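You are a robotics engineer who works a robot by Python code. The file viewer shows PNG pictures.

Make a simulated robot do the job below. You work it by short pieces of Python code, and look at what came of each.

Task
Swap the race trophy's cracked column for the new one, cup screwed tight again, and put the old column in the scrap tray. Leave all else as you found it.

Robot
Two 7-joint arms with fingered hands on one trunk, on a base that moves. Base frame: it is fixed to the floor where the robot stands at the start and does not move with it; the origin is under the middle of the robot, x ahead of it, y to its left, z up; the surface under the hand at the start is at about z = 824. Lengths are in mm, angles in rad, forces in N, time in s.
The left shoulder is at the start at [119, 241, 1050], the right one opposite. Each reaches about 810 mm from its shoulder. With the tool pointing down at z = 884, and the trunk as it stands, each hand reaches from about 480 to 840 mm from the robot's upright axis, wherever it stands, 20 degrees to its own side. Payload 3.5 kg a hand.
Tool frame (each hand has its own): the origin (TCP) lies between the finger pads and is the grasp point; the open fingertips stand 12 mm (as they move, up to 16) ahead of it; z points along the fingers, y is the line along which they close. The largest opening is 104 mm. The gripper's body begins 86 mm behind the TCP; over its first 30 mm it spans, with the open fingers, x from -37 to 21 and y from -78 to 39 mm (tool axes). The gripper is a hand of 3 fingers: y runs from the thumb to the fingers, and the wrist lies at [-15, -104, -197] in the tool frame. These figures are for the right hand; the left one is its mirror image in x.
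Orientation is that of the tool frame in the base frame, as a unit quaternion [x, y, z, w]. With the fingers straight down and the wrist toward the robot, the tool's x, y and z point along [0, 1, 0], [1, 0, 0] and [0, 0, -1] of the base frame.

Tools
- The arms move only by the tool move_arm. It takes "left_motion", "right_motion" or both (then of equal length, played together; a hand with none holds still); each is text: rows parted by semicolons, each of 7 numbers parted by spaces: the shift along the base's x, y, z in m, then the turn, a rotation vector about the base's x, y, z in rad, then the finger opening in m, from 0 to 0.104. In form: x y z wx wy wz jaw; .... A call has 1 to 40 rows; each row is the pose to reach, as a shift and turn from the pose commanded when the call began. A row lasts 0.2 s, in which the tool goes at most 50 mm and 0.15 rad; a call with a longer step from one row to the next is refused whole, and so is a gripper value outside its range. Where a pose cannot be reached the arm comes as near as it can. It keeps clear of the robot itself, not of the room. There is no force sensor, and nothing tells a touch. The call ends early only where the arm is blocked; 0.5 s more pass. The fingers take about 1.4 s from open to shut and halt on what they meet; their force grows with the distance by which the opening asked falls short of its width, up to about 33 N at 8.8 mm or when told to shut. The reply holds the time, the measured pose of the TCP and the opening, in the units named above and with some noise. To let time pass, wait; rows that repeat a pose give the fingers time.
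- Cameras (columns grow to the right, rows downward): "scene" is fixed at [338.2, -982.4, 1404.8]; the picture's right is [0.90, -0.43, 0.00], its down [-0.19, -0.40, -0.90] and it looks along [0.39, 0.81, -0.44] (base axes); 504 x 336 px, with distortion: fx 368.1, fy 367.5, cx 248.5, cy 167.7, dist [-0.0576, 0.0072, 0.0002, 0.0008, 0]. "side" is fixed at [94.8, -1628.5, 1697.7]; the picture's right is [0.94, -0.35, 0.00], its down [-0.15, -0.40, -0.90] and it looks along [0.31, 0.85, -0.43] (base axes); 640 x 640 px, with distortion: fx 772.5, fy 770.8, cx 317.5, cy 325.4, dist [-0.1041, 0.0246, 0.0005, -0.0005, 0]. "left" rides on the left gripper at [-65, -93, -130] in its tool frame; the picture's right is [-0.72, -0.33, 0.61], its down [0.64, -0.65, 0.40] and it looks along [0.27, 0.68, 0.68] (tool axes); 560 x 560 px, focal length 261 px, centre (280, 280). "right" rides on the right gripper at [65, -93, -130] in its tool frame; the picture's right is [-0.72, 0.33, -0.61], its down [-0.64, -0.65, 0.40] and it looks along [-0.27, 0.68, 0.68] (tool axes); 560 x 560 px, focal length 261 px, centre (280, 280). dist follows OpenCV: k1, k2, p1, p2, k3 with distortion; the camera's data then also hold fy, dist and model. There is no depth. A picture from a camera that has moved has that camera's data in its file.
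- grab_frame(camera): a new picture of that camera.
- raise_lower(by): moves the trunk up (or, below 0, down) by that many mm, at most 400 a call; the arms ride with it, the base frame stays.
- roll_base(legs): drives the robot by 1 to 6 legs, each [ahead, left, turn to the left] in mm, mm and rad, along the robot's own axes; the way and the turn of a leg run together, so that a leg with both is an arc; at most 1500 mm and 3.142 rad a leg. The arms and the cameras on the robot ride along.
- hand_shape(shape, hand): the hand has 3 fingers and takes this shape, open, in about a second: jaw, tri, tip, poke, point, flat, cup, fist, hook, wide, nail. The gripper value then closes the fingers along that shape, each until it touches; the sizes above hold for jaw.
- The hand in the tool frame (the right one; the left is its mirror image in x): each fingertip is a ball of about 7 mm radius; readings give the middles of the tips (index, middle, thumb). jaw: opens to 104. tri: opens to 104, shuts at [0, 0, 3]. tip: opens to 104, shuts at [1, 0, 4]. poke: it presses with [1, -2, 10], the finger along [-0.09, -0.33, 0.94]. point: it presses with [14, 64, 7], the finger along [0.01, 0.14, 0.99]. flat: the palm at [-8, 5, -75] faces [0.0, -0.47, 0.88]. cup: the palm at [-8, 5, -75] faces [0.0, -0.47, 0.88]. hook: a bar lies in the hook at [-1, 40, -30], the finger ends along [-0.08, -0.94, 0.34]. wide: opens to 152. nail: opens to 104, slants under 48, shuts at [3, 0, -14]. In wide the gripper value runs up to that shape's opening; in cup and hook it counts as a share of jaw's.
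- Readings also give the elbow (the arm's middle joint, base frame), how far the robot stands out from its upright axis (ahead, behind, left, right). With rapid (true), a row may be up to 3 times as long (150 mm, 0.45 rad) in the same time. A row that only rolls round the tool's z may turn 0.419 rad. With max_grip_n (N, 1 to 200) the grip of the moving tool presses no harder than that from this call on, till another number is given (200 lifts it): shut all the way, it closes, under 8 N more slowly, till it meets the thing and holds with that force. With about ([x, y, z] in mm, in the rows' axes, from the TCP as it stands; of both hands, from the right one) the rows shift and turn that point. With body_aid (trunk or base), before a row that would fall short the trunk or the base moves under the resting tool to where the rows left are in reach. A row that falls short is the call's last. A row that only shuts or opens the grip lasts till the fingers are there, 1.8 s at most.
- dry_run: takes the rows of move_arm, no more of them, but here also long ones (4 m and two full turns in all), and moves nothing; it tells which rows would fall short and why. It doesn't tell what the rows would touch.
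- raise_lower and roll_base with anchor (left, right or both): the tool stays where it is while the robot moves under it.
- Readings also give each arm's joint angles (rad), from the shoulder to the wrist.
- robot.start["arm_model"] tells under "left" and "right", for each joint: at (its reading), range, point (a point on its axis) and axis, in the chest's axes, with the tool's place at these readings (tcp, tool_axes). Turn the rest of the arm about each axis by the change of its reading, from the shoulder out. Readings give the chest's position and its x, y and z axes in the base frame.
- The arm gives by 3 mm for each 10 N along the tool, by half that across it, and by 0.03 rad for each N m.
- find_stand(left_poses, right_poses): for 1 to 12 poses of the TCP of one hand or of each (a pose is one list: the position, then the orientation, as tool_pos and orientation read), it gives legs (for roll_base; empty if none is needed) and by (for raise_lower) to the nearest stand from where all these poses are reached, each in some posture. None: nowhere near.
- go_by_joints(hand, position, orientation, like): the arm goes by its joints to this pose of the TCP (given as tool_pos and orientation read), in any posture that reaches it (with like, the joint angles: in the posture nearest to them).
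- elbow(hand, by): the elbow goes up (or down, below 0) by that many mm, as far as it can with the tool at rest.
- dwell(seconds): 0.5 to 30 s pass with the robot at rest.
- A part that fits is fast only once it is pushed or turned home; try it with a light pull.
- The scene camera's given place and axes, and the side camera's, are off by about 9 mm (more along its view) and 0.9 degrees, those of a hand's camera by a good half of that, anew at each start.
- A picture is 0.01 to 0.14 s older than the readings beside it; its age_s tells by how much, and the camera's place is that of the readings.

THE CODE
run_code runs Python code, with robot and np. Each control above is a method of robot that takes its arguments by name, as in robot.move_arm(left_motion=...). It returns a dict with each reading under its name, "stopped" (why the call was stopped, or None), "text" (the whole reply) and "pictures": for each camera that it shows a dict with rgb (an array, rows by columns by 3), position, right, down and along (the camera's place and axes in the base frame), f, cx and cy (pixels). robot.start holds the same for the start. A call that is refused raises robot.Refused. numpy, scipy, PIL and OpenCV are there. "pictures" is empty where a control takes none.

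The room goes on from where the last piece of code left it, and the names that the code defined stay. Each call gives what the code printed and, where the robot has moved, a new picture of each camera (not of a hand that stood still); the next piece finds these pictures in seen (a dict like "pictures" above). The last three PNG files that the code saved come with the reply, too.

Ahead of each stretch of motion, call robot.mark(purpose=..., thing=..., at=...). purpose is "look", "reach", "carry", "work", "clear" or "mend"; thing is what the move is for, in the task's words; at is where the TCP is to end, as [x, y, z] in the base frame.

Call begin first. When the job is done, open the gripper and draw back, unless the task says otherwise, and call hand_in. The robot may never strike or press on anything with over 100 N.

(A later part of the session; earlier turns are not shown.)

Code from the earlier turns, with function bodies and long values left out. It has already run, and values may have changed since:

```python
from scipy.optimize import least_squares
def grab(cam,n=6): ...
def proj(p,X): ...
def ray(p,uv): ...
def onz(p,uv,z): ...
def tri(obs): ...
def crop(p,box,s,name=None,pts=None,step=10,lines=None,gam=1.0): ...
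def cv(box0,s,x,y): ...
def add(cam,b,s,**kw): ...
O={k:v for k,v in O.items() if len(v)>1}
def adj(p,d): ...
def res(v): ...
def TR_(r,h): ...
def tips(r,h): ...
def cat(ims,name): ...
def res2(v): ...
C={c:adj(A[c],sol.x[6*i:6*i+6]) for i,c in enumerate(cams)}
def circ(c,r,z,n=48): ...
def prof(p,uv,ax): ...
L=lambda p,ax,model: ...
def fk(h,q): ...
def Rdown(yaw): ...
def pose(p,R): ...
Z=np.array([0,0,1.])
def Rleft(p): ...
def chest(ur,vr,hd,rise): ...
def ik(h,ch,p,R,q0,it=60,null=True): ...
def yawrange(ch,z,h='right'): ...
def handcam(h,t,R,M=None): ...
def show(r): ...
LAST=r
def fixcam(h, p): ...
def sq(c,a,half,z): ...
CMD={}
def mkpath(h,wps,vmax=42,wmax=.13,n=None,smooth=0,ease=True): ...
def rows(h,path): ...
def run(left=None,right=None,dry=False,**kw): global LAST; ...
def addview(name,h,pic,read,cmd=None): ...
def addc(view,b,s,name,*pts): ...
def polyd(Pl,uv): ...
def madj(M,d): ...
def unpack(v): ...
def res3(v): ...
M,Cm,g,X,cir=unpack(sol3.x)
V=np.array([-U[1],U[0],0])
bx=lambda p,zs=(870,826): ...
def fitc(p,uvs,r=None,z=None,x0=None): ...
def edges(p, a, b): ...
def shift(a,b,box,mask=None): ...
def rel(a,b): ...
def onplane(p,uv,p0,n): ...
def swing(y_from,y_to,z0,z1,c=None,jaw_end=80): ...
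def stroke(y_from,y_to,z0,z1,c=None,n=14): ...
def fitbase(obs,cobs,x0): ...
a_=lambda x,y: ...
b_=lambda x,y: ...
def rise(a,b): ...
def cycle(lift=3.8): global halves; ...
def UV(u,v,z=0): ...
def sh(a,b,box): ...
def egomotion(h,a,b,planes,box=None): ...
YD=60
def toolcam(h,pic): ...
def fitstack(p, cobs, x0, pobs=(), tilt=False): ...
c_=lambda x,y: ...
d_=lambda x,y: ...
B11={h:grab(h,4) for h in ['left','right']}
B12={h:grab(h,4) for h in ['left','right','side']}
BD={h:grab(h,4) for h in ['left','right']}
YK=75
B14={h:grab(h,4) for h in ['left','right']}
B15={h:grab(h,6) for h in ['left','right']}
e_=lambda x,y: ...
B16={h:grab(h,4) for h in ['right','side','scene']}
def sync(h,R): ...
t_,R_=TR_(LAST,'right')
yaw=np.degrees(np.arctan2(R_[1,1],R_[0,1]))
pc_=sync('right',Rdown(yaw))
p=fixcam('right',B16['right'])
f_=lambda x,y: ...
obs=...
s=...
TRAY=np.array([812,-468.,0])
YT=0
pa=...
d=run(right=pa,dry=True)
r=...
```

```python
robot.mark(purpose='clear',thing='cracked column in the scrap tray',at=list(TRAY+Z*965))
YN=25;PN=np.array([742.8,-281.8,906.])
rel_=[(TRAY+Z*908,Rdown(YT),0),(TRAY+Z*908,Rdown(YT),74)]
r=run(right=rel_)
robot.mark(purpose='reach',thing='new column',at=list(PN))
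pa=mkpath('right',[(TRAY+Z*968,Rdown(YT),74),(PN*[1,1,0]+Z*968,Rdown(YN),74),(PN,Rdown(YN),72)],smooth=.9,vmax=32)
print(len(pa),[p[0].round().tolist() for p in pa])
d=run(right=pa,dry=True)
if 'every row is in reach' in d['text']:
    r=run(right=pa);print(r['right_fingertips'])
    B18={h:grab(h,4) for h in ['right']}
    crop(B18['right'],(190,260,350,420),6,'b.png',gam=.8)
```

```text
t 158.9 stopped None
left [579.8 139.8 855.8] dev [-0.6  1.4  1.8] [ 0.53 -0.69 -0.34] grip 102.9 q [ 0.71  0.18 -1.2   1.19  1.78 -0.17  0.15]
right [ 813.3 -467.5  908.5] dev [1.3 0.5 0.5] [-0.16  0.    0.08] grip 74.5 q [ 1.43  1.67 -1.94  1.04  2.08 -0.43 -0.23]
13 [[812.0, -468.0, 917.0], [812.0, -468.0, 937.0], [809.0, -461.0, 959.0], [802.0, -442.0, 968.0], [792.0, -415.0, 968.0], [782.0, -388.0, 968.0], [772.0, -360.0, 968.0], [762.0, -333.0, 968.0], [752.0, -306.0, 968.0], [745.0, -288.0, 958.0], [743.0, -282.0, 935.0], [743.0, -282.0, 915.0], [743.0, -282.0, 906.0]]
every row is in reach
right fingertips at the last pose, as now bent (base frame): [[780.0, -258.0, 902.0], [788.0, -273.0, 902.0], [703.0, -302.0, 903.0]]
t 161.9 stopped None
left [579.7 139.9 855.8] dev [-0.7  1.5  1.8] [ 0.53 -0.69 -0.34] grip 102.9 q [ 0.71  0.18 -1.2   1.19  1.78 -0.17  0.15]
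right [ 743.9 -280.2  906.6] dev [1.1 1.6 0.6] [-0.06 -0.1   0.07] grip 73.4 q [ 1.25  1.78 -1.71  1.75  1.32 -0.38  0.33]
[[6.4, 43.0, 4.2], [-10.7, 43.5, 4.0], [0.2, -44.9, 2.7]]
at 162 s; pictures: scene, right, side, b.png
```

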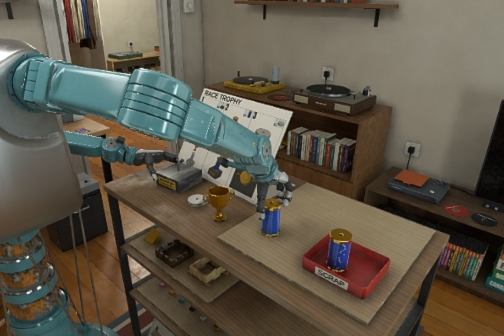

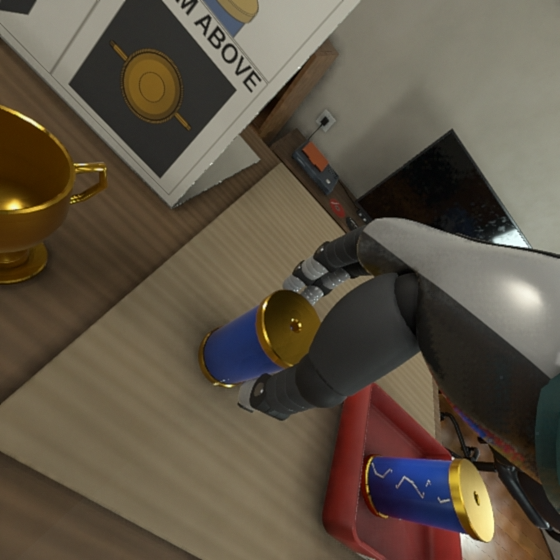

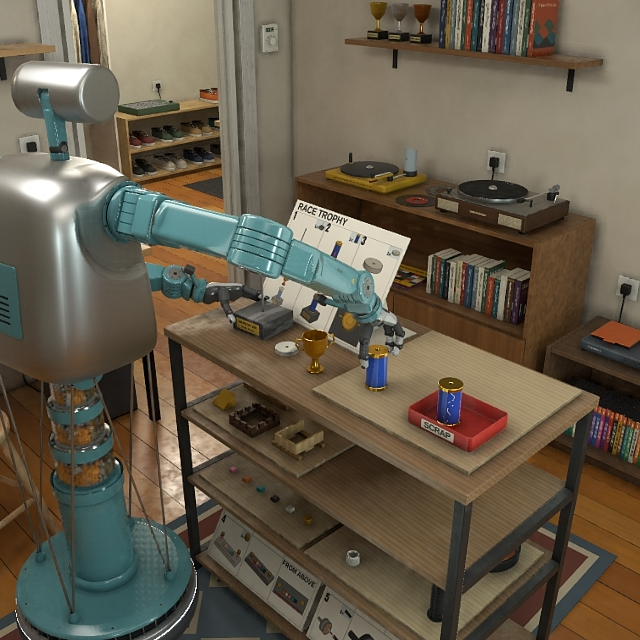

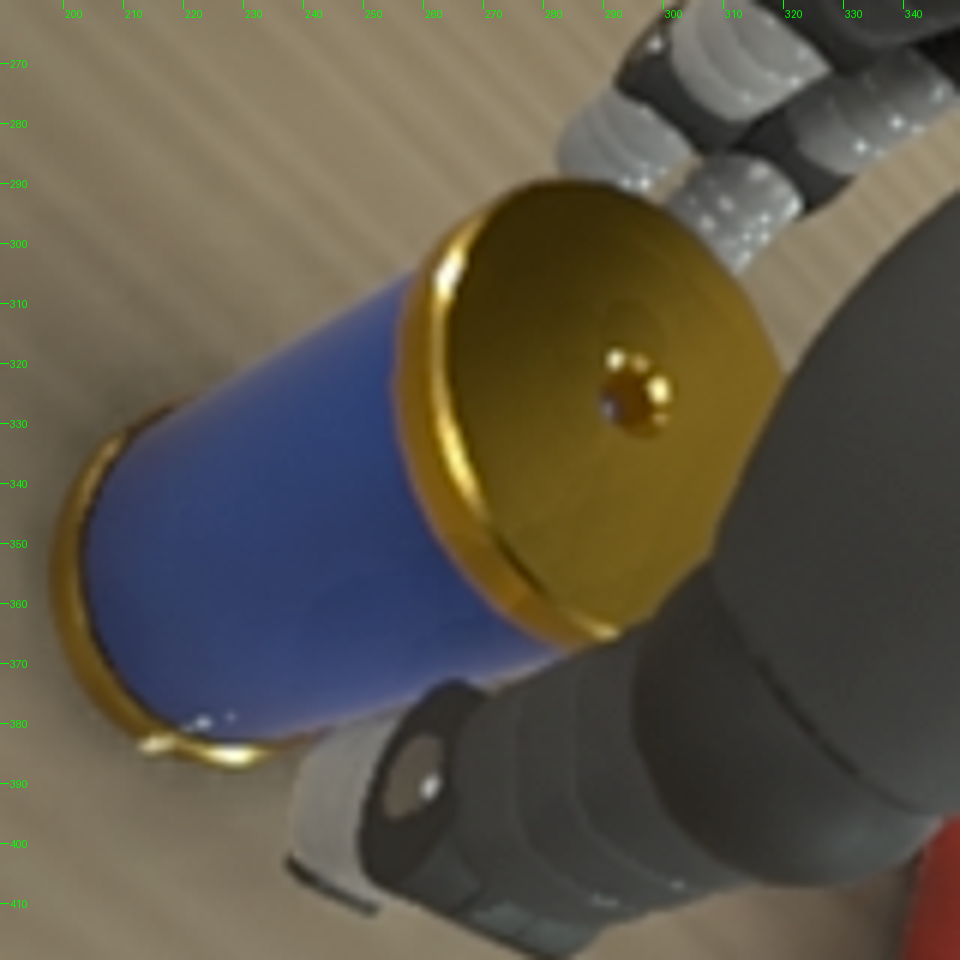

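```python
tc=toolcam('right',B18['right'])
cobs=[(24.5,0,c_(*x)) for x in [(431,360),(455,245),(565,178),(670,212),(742,298),(497,548),(600,638)]]+[(24.5,7.5,c_(*x)) for x in [(394,370),(445,535),(560,648)]]+[(24.5,89,c_(*x)) for x in [(50,570),(92,703),(225,768)]]
xn,f=fitstack(tc,cobs,[0,0,-17],[(0,c_(637,393))]);print(xn,f)
dt=xn-np.array([-2.0,0.6,-18.3]);print(dt,Rdown(YN)@dt)
```

```text
[  0.811  -0.77  -17.035] [ 0.7  0.7 -0.2 -0.  -1.   0.5  0.9 -0.5 -1.6 -0.4 -0.1  0.1  0.8 -0.8  0.9]
[ 2.811 -1.37   1.265] [-2.43   1.969 -1.265]
at 162 s; pictures: none, as the robot has not moved
```

```python
PN2=PN+Rdown(YN)@dt
r=run(right=[(PN2,Rdown(YN),66),(PN2,Rdown(YN),62),(PN2,Rdown(YN),0)],max_grip_n=20);print(r['right_fingertips'])
B19={h:grab(h,4) for h in ['right']}
HOV=np.array([600.5,106,1061.])
robot.mark(purpose='carry',thing='new column, onto the rod',at=[600.5,106,944])
pa=mkpath('right',[(PN2+Z*50,Rdown(YN),0),(np.array([722,-245,1025.]),Rdown(34),0),(np.array([660,-80,1072.]),Rdown(55),0),(np.array([608,85,1074.]),Rdown(73),0),(HOV+Z*7,Rdown(YK),0)],smooth=1.2,vmax=38)+[(HOV+Z*2,Rdown(YK),0),(HOV,Rdown(YK),0)]
print(len(pa),[p[0].round().tolist() for p in pa])
d=run(right=pa,dry=True)
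if 'every row is in reach' in d['text']:
    r=run(right=pa);print(r['right_fingertips'])
    B20={h:grab(h,6) for h in ['left','right']}
    cat([crop(b['left'],(400,70,545,215),4.6) for b in (B15,B20)],'a.png')
    cat([crop(b['right'],(160,280,330,410),4,gam=.7) for b in (B15,B20)],'b.png')
```

```text
t 164.4 stopped None
left [579.8 139.9 855.8] dev [-0.6  1.5  1.8] [ 0.53 -0.69 -0.34] grip 102.9 q [ 0.71  0.18 -1.2   1.19  1.78 -0.17  0.15]
right [ 740.3 -279.9  905.8] dev [-0.1 -0.1  1.1] [-0.06 -0.1   0.07] grip 37.0 q [ 1.25  1.78 -1.71  1.76  1.3  -0.38  0.36]
[[7.0, 25.5, 3.8], [-11.3, 25.4, 4.5], [0.4, -28.0, 2.9]]
18 [[740.0, -280.0, 916.0], [739.0, -278.0, 941.0], [734.0, -268.0, 974.0], [726.0, -252.0, 1004.0], [716.0, -228.0, 1025.0], [705.0, -199.0, 1038.0], [692.0, -166.0, 1048.0], [680.0, -133.0, 1057.0], [668.0, -100.0, 1065.0], [656.0, -66.0, 1071.0], [645.0, -32.0, 1073.0], [634.0, 3.0, 1073.0], [623.0, 38.0, 1073.0], [612.0, 72.0, 1073.0], [604.0, 96.0, 1071.0], [600.0, 106.0, 1068.0], [600.0, 106.0, 1063.0], [600.0, 106.0, 1061.0]]
every row is in reach
right fingertips at the last pose, as now bent (base frame): [[602.0, 132.0, 1057.0], [618.0, 127.0, 1057.0], [594.0, 79.0, 1058.0]]
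t 168.5 stopped None
left [579.7 139.9 855.9] dev [-0.7  1.5  1.9] [ 0.53 -0.69 -0.34] grip 102.9 q [ 0.72  0.18 -1.21  1.19  1.8  -0.16  0.14]
right [ 598.8  106.6 1062.3] dev [-1.7  0.6  1.3] [-0.01 -0.11 -0.17] grip 36.0 q [ 1.47  1.02 -1.27  2.08  1.31 -1.13  0.38]
[[7.0, 25.5, 3.8], [-11.3, 25.4, 4.5], [0.4, -28.0, 2.9]]
at 169 s; pictures: scene, right, side, a.png, b.png
```

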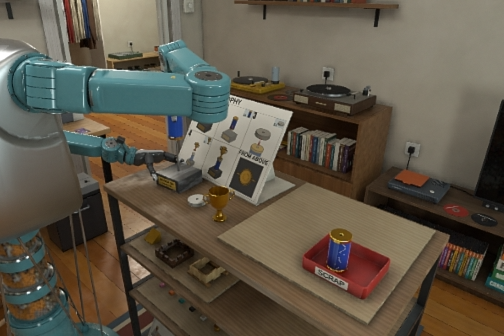

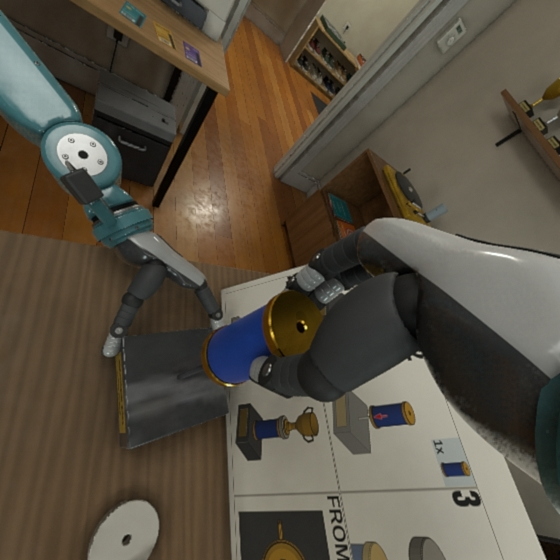

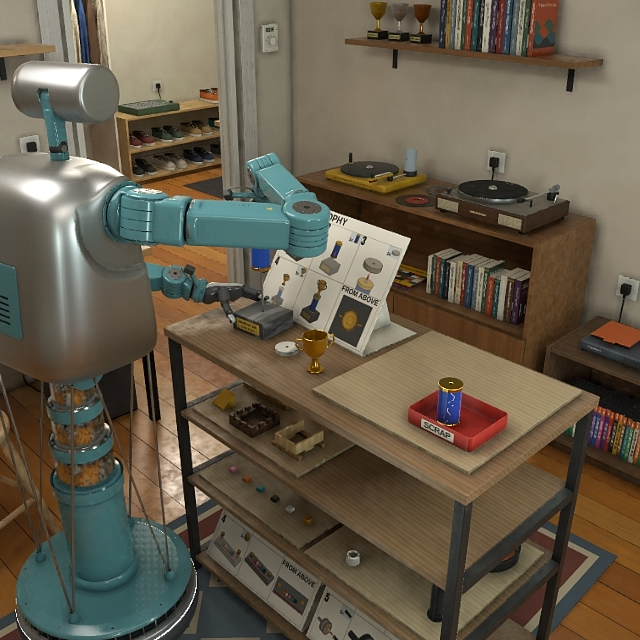

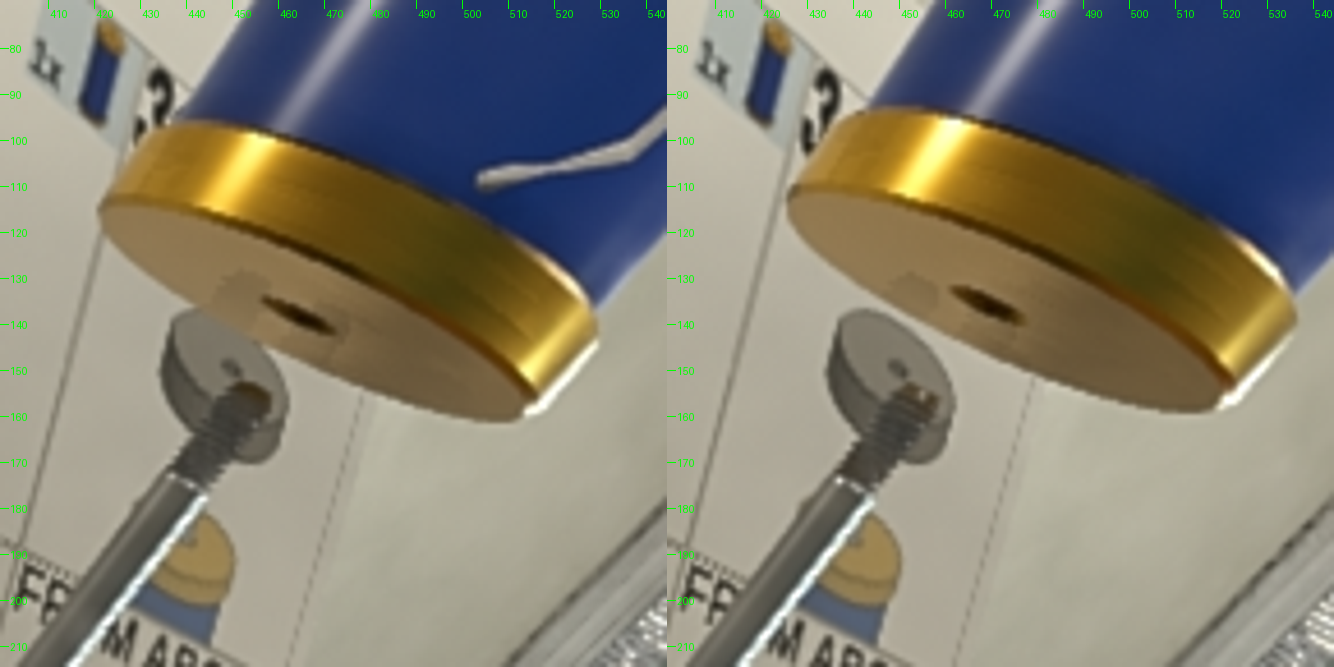

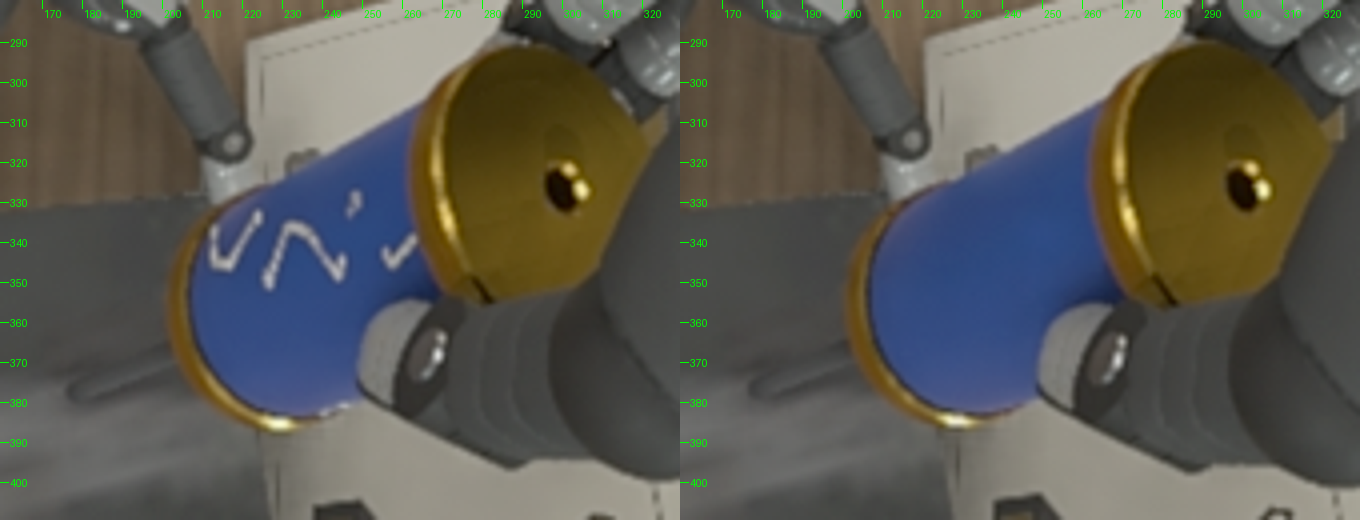

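```python
def latoff(p,rod1,rod2,X_):
    # signed distance of point X_ from the plane through the camera and the rod's image line; and that plane's normal
    n=np.cross(ray(p,rod1),ray(p,rod2));n/=np.linalg.norm(n);return round(float((X_-p['position'])@n),2),n.round(2)
pL=fixcam('left',B20['left']);pR=fixcam('right',B20['right'])
crop(pL,(320,90,545,320),4.8,'a.png')
crop(pR,(165,300,275,400),10,'b.png',gam=.7)
crop(B12['left'],(375,140,485,240),9,'c.png')
print(sh(B12['left'],B20['left'],(300,20,400,120)))
```

```text
[-0.62  0.92  0.98]
at 169 s; pictures: a.png, b.png, c.png
```

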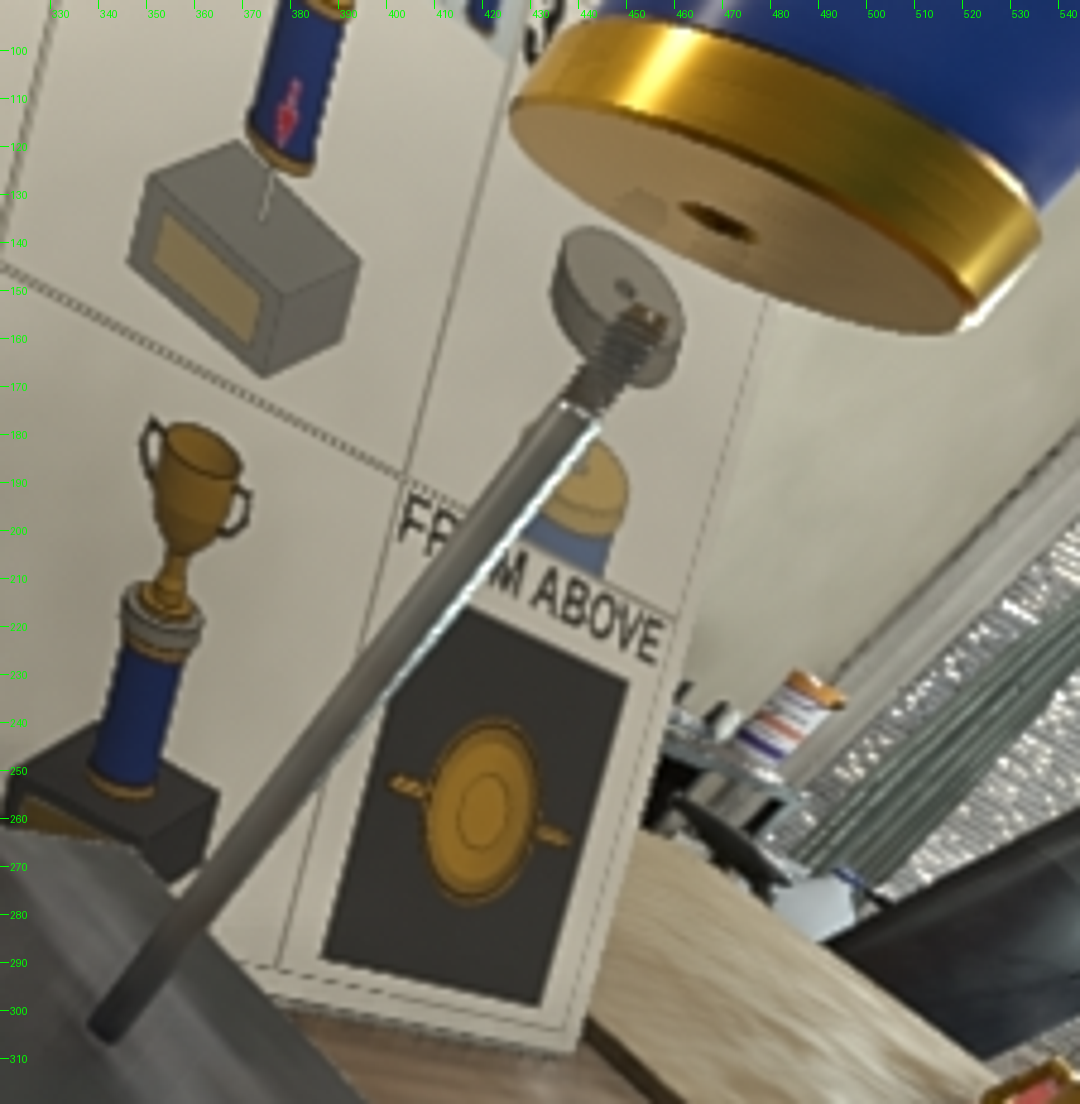

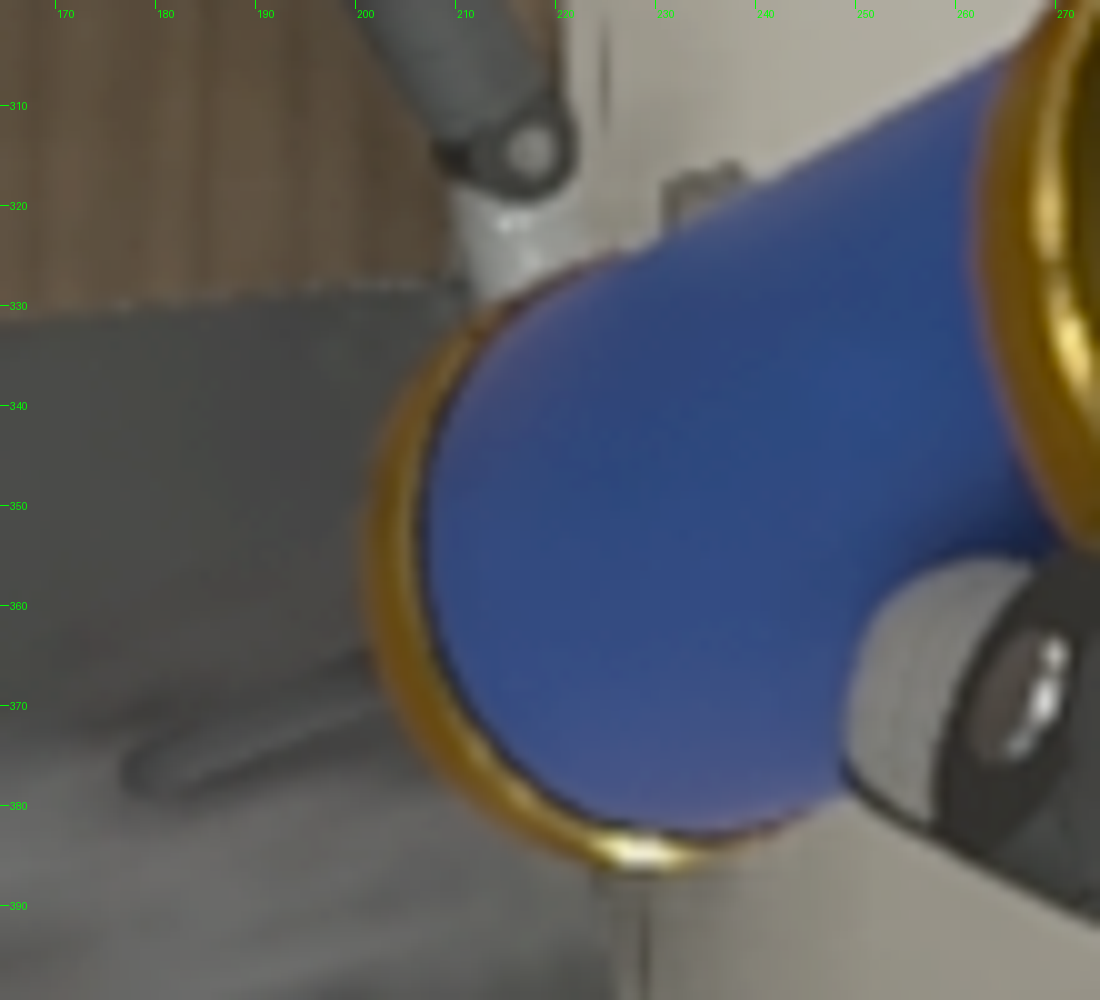

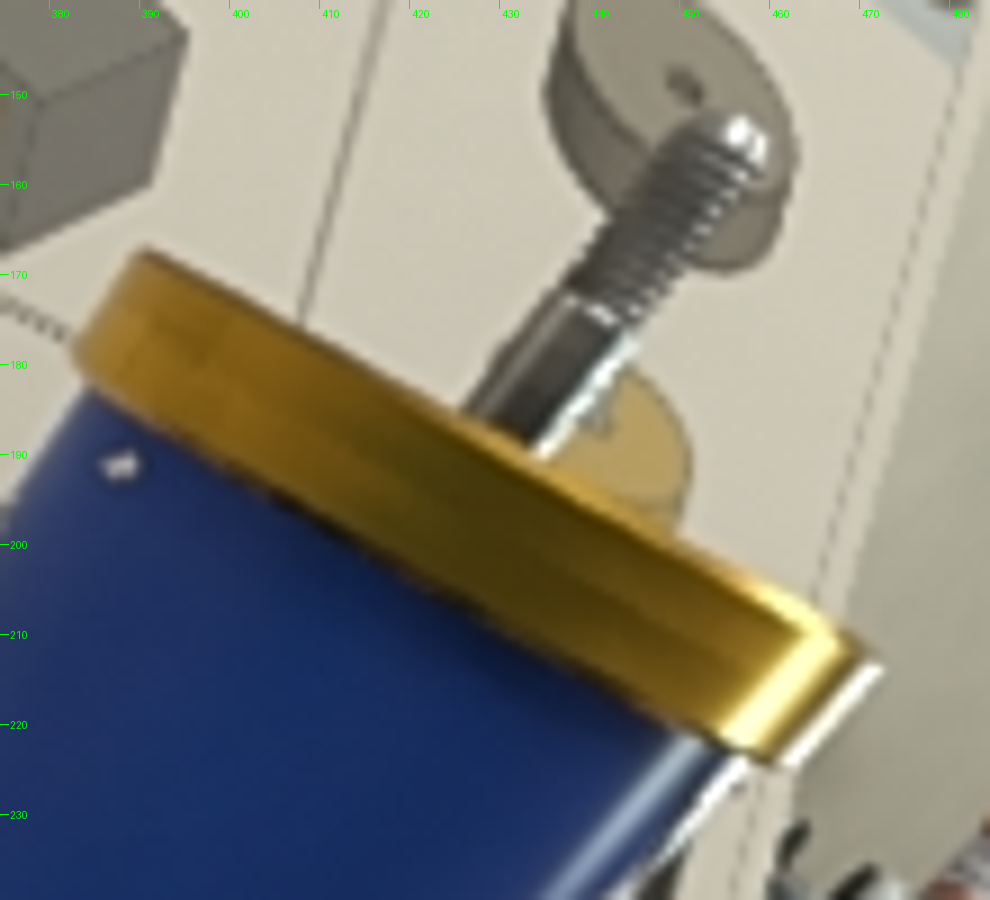

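```python
def sil(p,a,b,r):
    da,db=ray(p,a),ray(p,b);az=[np.arctan2(d[1],d[0]) for d in (da,db)];sl=[d[2]/np.hypot(d[0],d[1]) for d in (da,db)]
    m=np.mean(az);ha=abs(az[0]-az[1])/2;D=r/np.sin(ha)
    return np.r_[p['position'][:2]+D*np.array([np.cos(m),np.sin(m)]),p['position'][2]+np.mean(sl)*D*np.cos(ha)].round(2),round(D,2)
g_=lambda x,y:cv((320,90),4.8,x,y);h_=lambda x,y:cv((375,140),9,x,y);k_=lambda x,y:cv((165,300),10,x,y)
so=np.array([-.5,.6])
print('old on rod',sil(pL,h_(105,300)+so,h_(840,716)+so,24.5))
cn,_=sil(pL,g_(528,72),g_(1005,286),24.5);print('new',cn,_)
print('hole',prof(pL,g_(720,222),cn[:2]))
print('L lateral',latoff(pL,g_(104,1030),g_(581,412),cn),latoff(pL,g_(104,1030),g_(646,320),cn))
xr,f=fitc(pR,[k_(*x) for x in [(360,560),(385,430),(460,322),(385,720),(470,815),(620,873),(580,262)]],r=24.5,x0=[600,106,990]);print(xr,f)
root=k_(150,768);dn_=proj(pR,onz(pR,root,873)+Z*100)[0]
print('R lateral',latoff(pR,root,dn_,xr),latoff(pR,root,k_(365,680),xr),onz(pR,root,873))
```

```text
old on rod (array([601.64, 106.5 , 955.78]), np.float64(170.42))
new [602.13 106.97 991.41] 170.6
hole (0.1, 987.5)
L lateral (-0.74, array([-0.51, -0.86, -0.  ])) (-0.19, array([-0.51, -0.86,  0.  ]))
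[597.72 104.09 999.29] [ 0.5  0.4  0.1 -0.9 -0.1  0.4 -0.4]
R lateral (-0.38, array([ 0.63, -0.78, -0.  ])) (-0.74, array([ 0.62, -0.78, -0.  ])) [601.897 106.966 873.   ]
at 169 s; pictures: none, as the robot has not moved
```

```python
HOV2=HOV+np.array([-.1,-.3,0])
r=run(right=[(HOV2+Z*-d,Rdown(YK),0) for d in (2,5,8,11,14,18,22)]);print(r['right_fingertips'])
B21={h:grab(h,3) for h in ['left','right']}
cat([crop(b['left'],(380,70,545,235),4) for b in (B20,B21)],'a.png')
print(sh(B20['right'],B21['right'],(262,292,320,345)))
```

```text
t 170.2 stopped None
left [579.7 139.9 855.9] dev [-0.7  1.5  1.9] [ 0.53 -0.69 -0.34] grip 102.9 q [ 0.72  0.18 -1.21  1.19  1.8  -0.16  0.14]
right [ 600.2  105.2 1042.3] dev [-0.2 -0.5  3.3] [ 0.2  -0.26 -0.17] grip 35.8 q [ 1.42  1.03 -1.28  2.09  1.26 -1.09  0.38]
[[6.9, 24.7, 3.0], [-11.3, 25.4, 4.5], [0.4, -28.0, 2.9]]
[-0.48 -0.53  0.98]
at 170 s; pictures: scene, right, side, a.png
```

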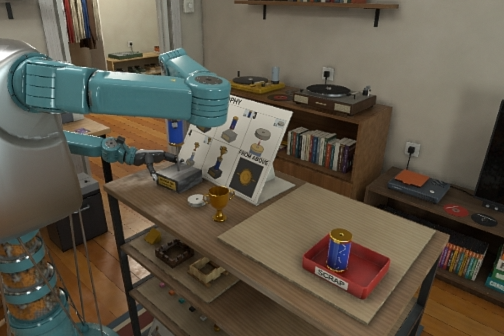

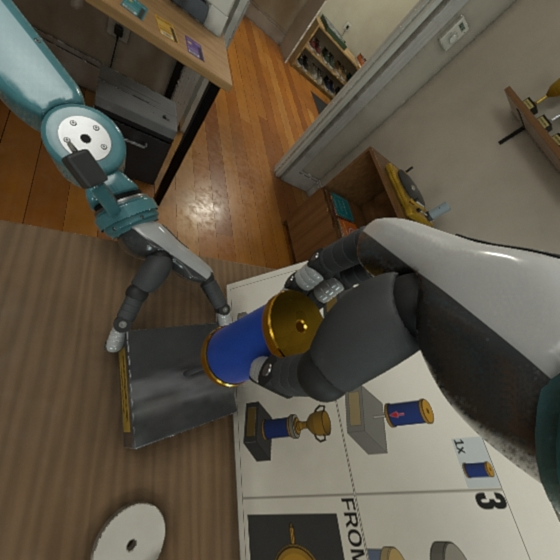

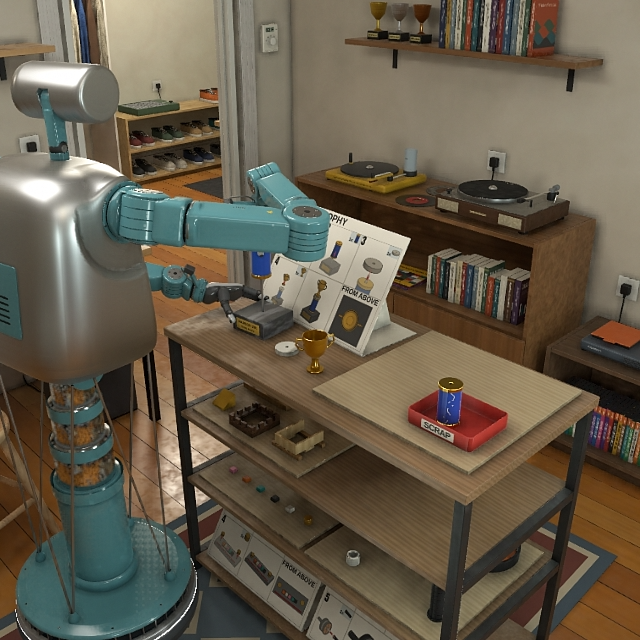

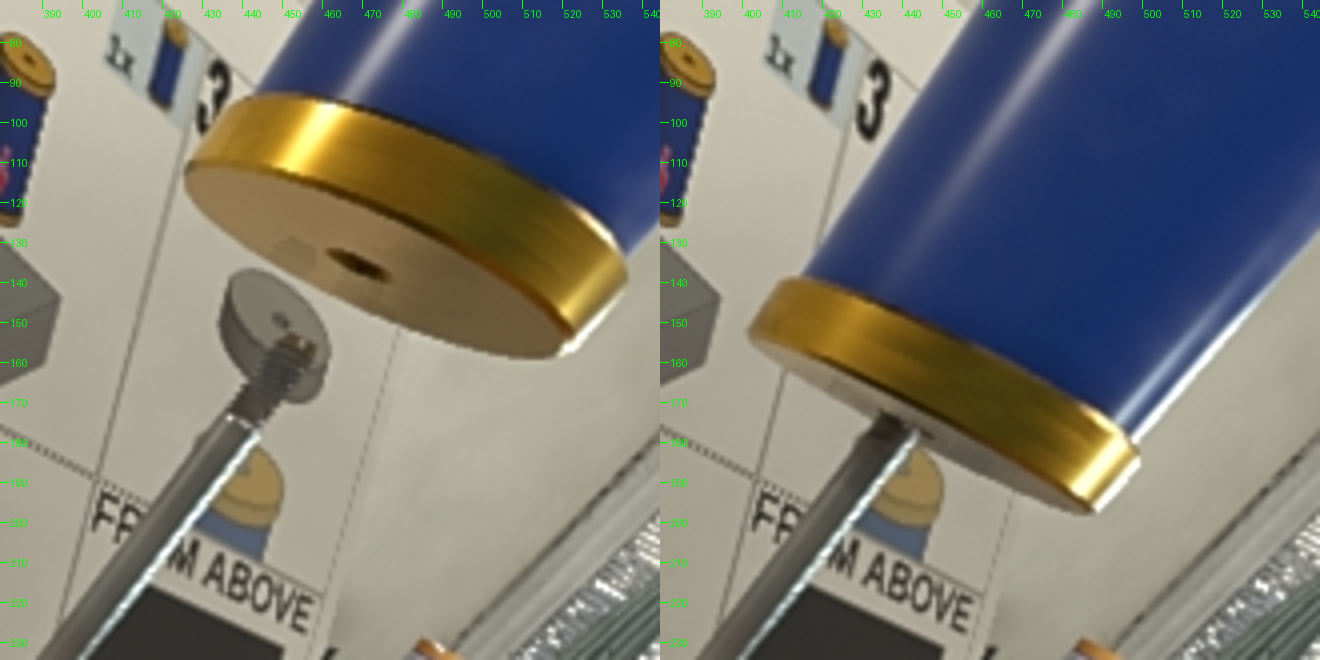

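```python
r=run(right=[(HOV2+Z*-d,Rdown(YK),0) for d in (28,40,54,68,79,86,91,96,101,106,111,115,117.5,119)]);print(r['right_fingertips'])
B22={h:grab(h,4) for h in ['left','right']}
cat([crop(b['left'],(300,120,500,350),3.3) for b in (B14,B22)],'a.png')
print(sh(B20['right'],B22['right'],(262,292,320,345)))
```

```text
t 173.4 stopped None
left [579.7 140.  855.9] dev [-0.7  1.6  1.9] [ 0.66 -0.66 -0.33] grip 102.9 q [ 0.73  0.18 -1.22  1.2   1.79 -0.16  0.15]
right [601.1 105.6 943.2] dev [ 0.7 -0.1  1.2] [ 0.08 -0.24 -0.17] grip 35.7 q [ 1.25  1.01 -1.4   2.02  1.04 -0.89  0.4 ]
[[6.9, 24.7, 3.0], [-11.0, 24.5, 3.3], [1.0, -28.5, 2.9]]
[-1.27 -1.22  0.5 ]
at 173 s; pictures: scene, right, side, a.png
```

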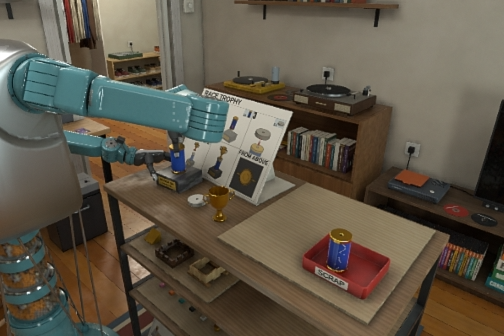

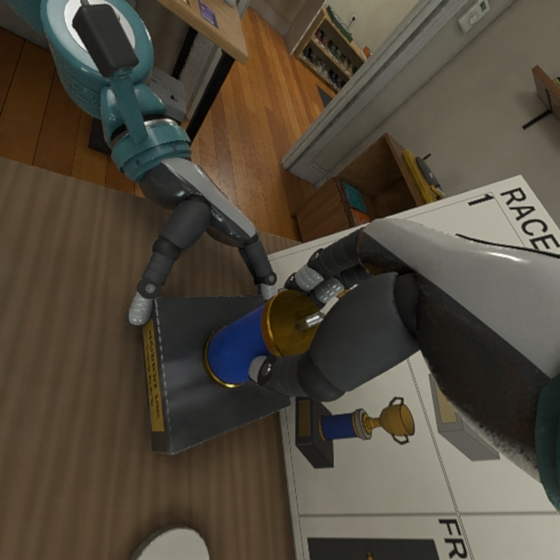

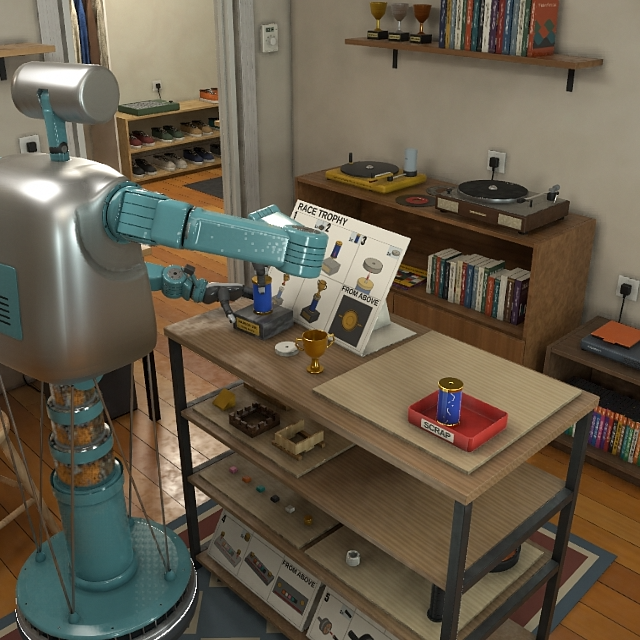

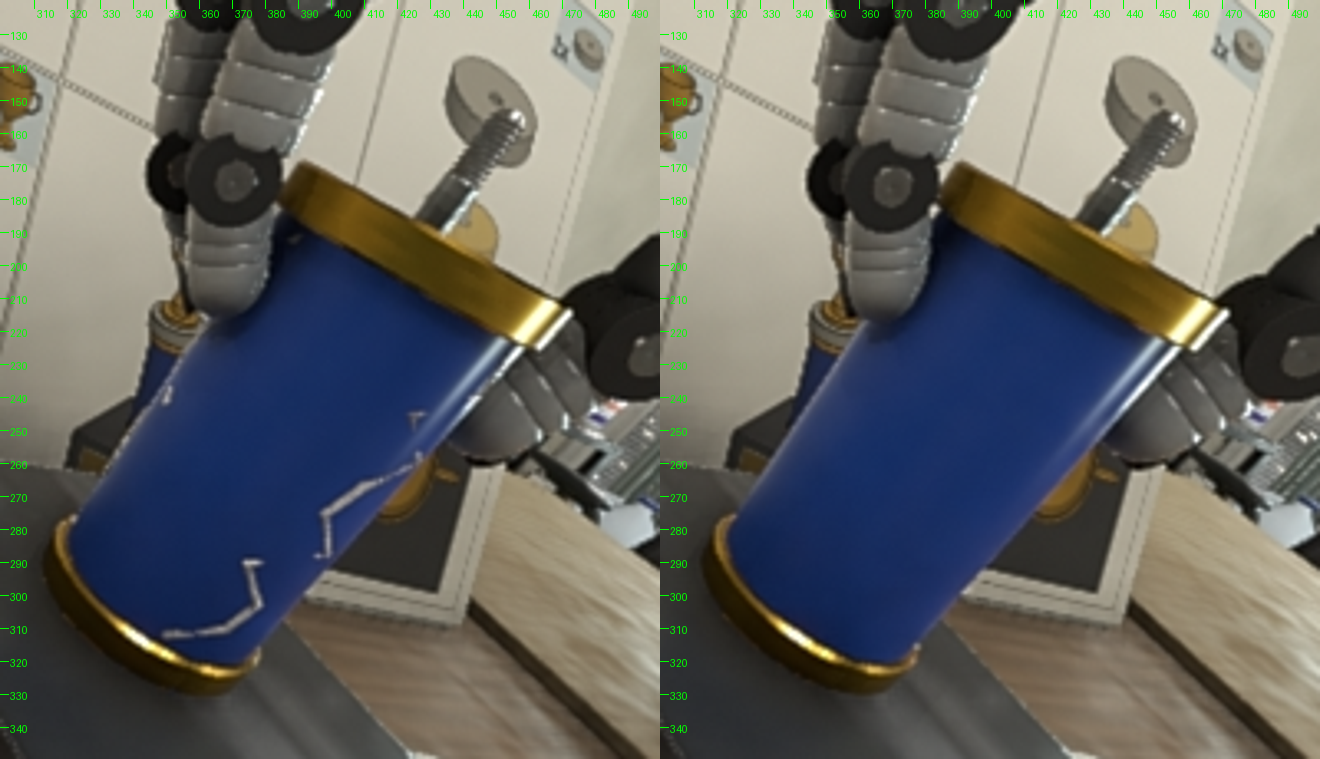

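```python
p0=CMD['right'][0].copy()
robot.mark(purpose='clear',thing='new column',at=list(p0+Z*65))
r=run(right=[(p0,Rdown(YK),76)])
PD2=np.array([616.3,-33.6,835.2])
robot.mark(purpose='reach',thing='disc',at=list(PD2))
pa=mkpath('right',[(p0*[1,1,0]+Z*1008,Rdown(YK),76),(UV(585,-190,1012),Rdown(70),76),(UV(566,-250,985),Rdown(64),76),(PD2+Z*70,Rdown(YD),76),(PD2+Z*4,Rdown(YD),76)],smooth=.8,vmax=34)+[(PD2+Z*1,Rdown(YD),76)]
print(len(pa),[p[0].round().tolist() for p in pa])
d=run(right=pa,dry=True)
if 'every row is in reach' in d['text']:
    r=run(right=pa);print(r['right_fingertips'])
    B23={h:grab(h,4) for h in ['left','right']}
    cat([crop(b['right'],(210,270,340,400),5) for b in (BD,B23)],'c.png')
```

```text
t 174.8 stopped None
left [579.7 140.  855.9] dev [-0.7  1.6  1.9] [ 0.66 -0.66 -0.33] grip 102.9 q [ 0.73  0.18 -1.22  1.2   1.79 -0.16  0.16]
right [600.8 106.3 941.9] dev [ 0.4  0.6 -0.1] [-0.16 -0.33 -0.17] grip 76.8 q [ 1.24  1.   -1.4   2.02  1.04 -0.89  0.41]
13 [[600.0, 106.0, 952.0], [600.0, 106.0, 976.0], [602.0, 97.0, 1002.0], [608.0, 71.0, 1010.0], [614.0, 39.0, 1005.0], [617.0, 8.0, 993.0], [618.0, -13.0, 971.0], [617.0, -24.0, 940.0], [617.0, -31.0, 907.0], [616.0, -34.0, 873.0], [616.0, -34.0, 849.0], [616.0, -34.0, 839.0], [616.0, -34.0, 836.0]]
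every row is in reach
right fingertips at the last pose, as now bent (base frame): [[633.0, 8.0, 832.0], [649.0, 0.0, 832.0], [594.0, -73.0, 833.0]]
t 177.7 stopped None
left [579.7 140.  855.9] dev [-0.7  1.6  1.9] [ 0.66 -0.66 -0.33] grip 102.9 q [ 0.73  0.18 -1.22  1.2   1.79 -0.16  0.16]
right [617.1 -33.9 836.5] dev [ 0.8 -0.3  0.3] [-0.11  0.03  0.09] grip 77.0 q [ 0.96  1.32 -1.54  2.04  0.61 -0.53  0.74]
[[6.4, 43.3, 4.2], [-10.8, 45.5, 4.4], [-1.1, -45.4, 3.7]]
at 178 s; pictures: scene, right, side, c.png
```

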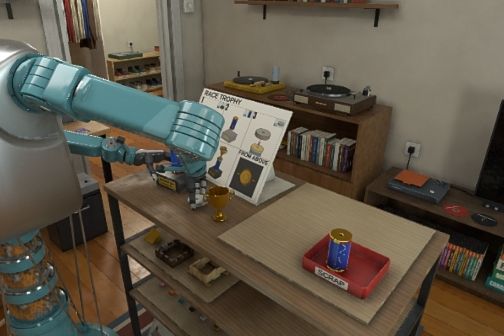

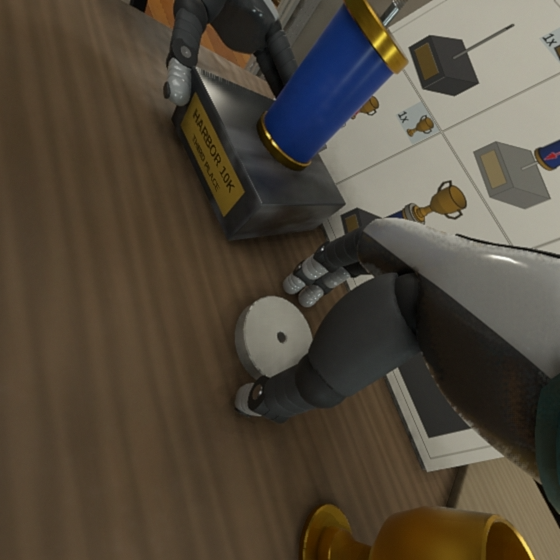

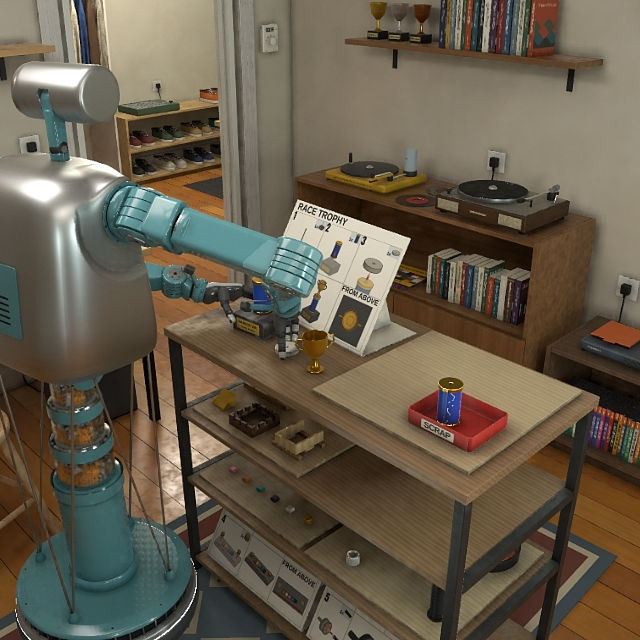

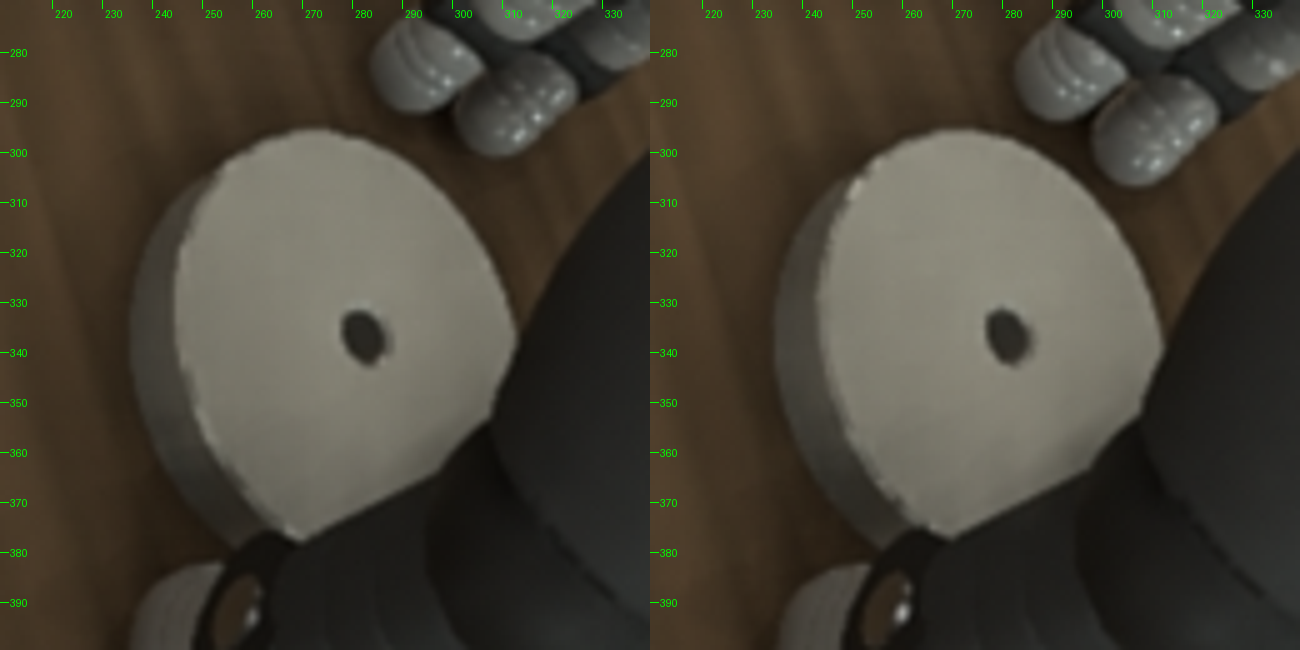

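```python
r=run(right=[(PD2,Rdown(YD),70),(PD2,Rdown(YD),0)],max_grip_n=14);print(r['right_fingertips'])
HD=np.array([600.6,107.6,1000.])
robot.mark(purpose='carry',thing='disc, onto the rod',at=[600.6,107.6,972])
up=[(PD2+Z*d,Rdown(YD),0) for d in (4,12)]
sv=list(CMD['right']);CMD['right']=list(up[-1])
pa=mkpath('right',[(PD2+Z*115,Rdown(YD),0),(UV(575,-225,1008),Rdown(YD),0),(HD+Z*10+V*-10,Rdown(YD),0),(HD+Z*3,Rdown(YD),0)],smooth=1.,vmax=32)+[(HD,Rdown(YD),0)]
CMD['right']=sv
print([p[0].round().tolist() for p in pa])
r=run(right=up+pa);print(r['right_fingertips'])
B24={h:grab(h,6) for h in ['left','right']}
crop(B24['left'],(370,50,560,240),5.5,'a.png')
cat([crop(b['right'],(190,270,330,400),4.8) for b in (B11,B24)],'b.png')
```

```text
t 178.9 stopped None
left [579.7 140.  855.9] dev [-0.7  1.6  1.9] [ 0.53 -0.69 -0.34] grip 102.9 q [ 0.73  0.18 -1.22  1.2   1.79 -0.16  0.15]
right [616.7 -34.4 835.9] dev [ 0.4 -0.8  0.7] [-0.03 -0.11  0.09] grip 50.6 q [ 0.96  1.32 -1.53  2.04  0.6  -0.53  0.74]
[[5.4, 33.8, 4.5], [-11.4, 34.4, 4.6], [0.3, -30.9, 3.0]]
[[616.0, -34.0, 856.0], [616.0, -34.0, 878.0], [616.0, -34.0, 908.0], [616.0, -31.0, 938.0], [617.0, -20.0, 964.0], [617.0, -1.0, 988.0], [615.0, 22.0, 1003.0], [612.0, 50.0, 1009.0], [607.0, 80.0, 1008.0], [603.0, 100.0, 1007.0], [601.0, 108.0, 1003.0], [601.0, 108.0, 1000.0]]
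t 182.0 stopped None
left [579.7 140.  855.9] dev [-0.7  1.6  1.9] [ 0.53 -0.69 -0.34] grip 102.9 q [ 0.72  0.18 -1.21  1.19  1.8  -0.16  0.14]
right [ 600.5  107.  1000.2] dev [-0.1 -0.6  0.2] [ 0.08 -0.14  0.2 ] grip 49.9 q [ 1.33  0.99 -1.33  2.14  0.96 -1.14  0.77]
[[5.6, 32.8, 4.2], [-11.4, 34.4, 4.6], [0.3, -30.9, 3.0]]
at 182 s; pictures: scene, right, side, a.png, b.png
```

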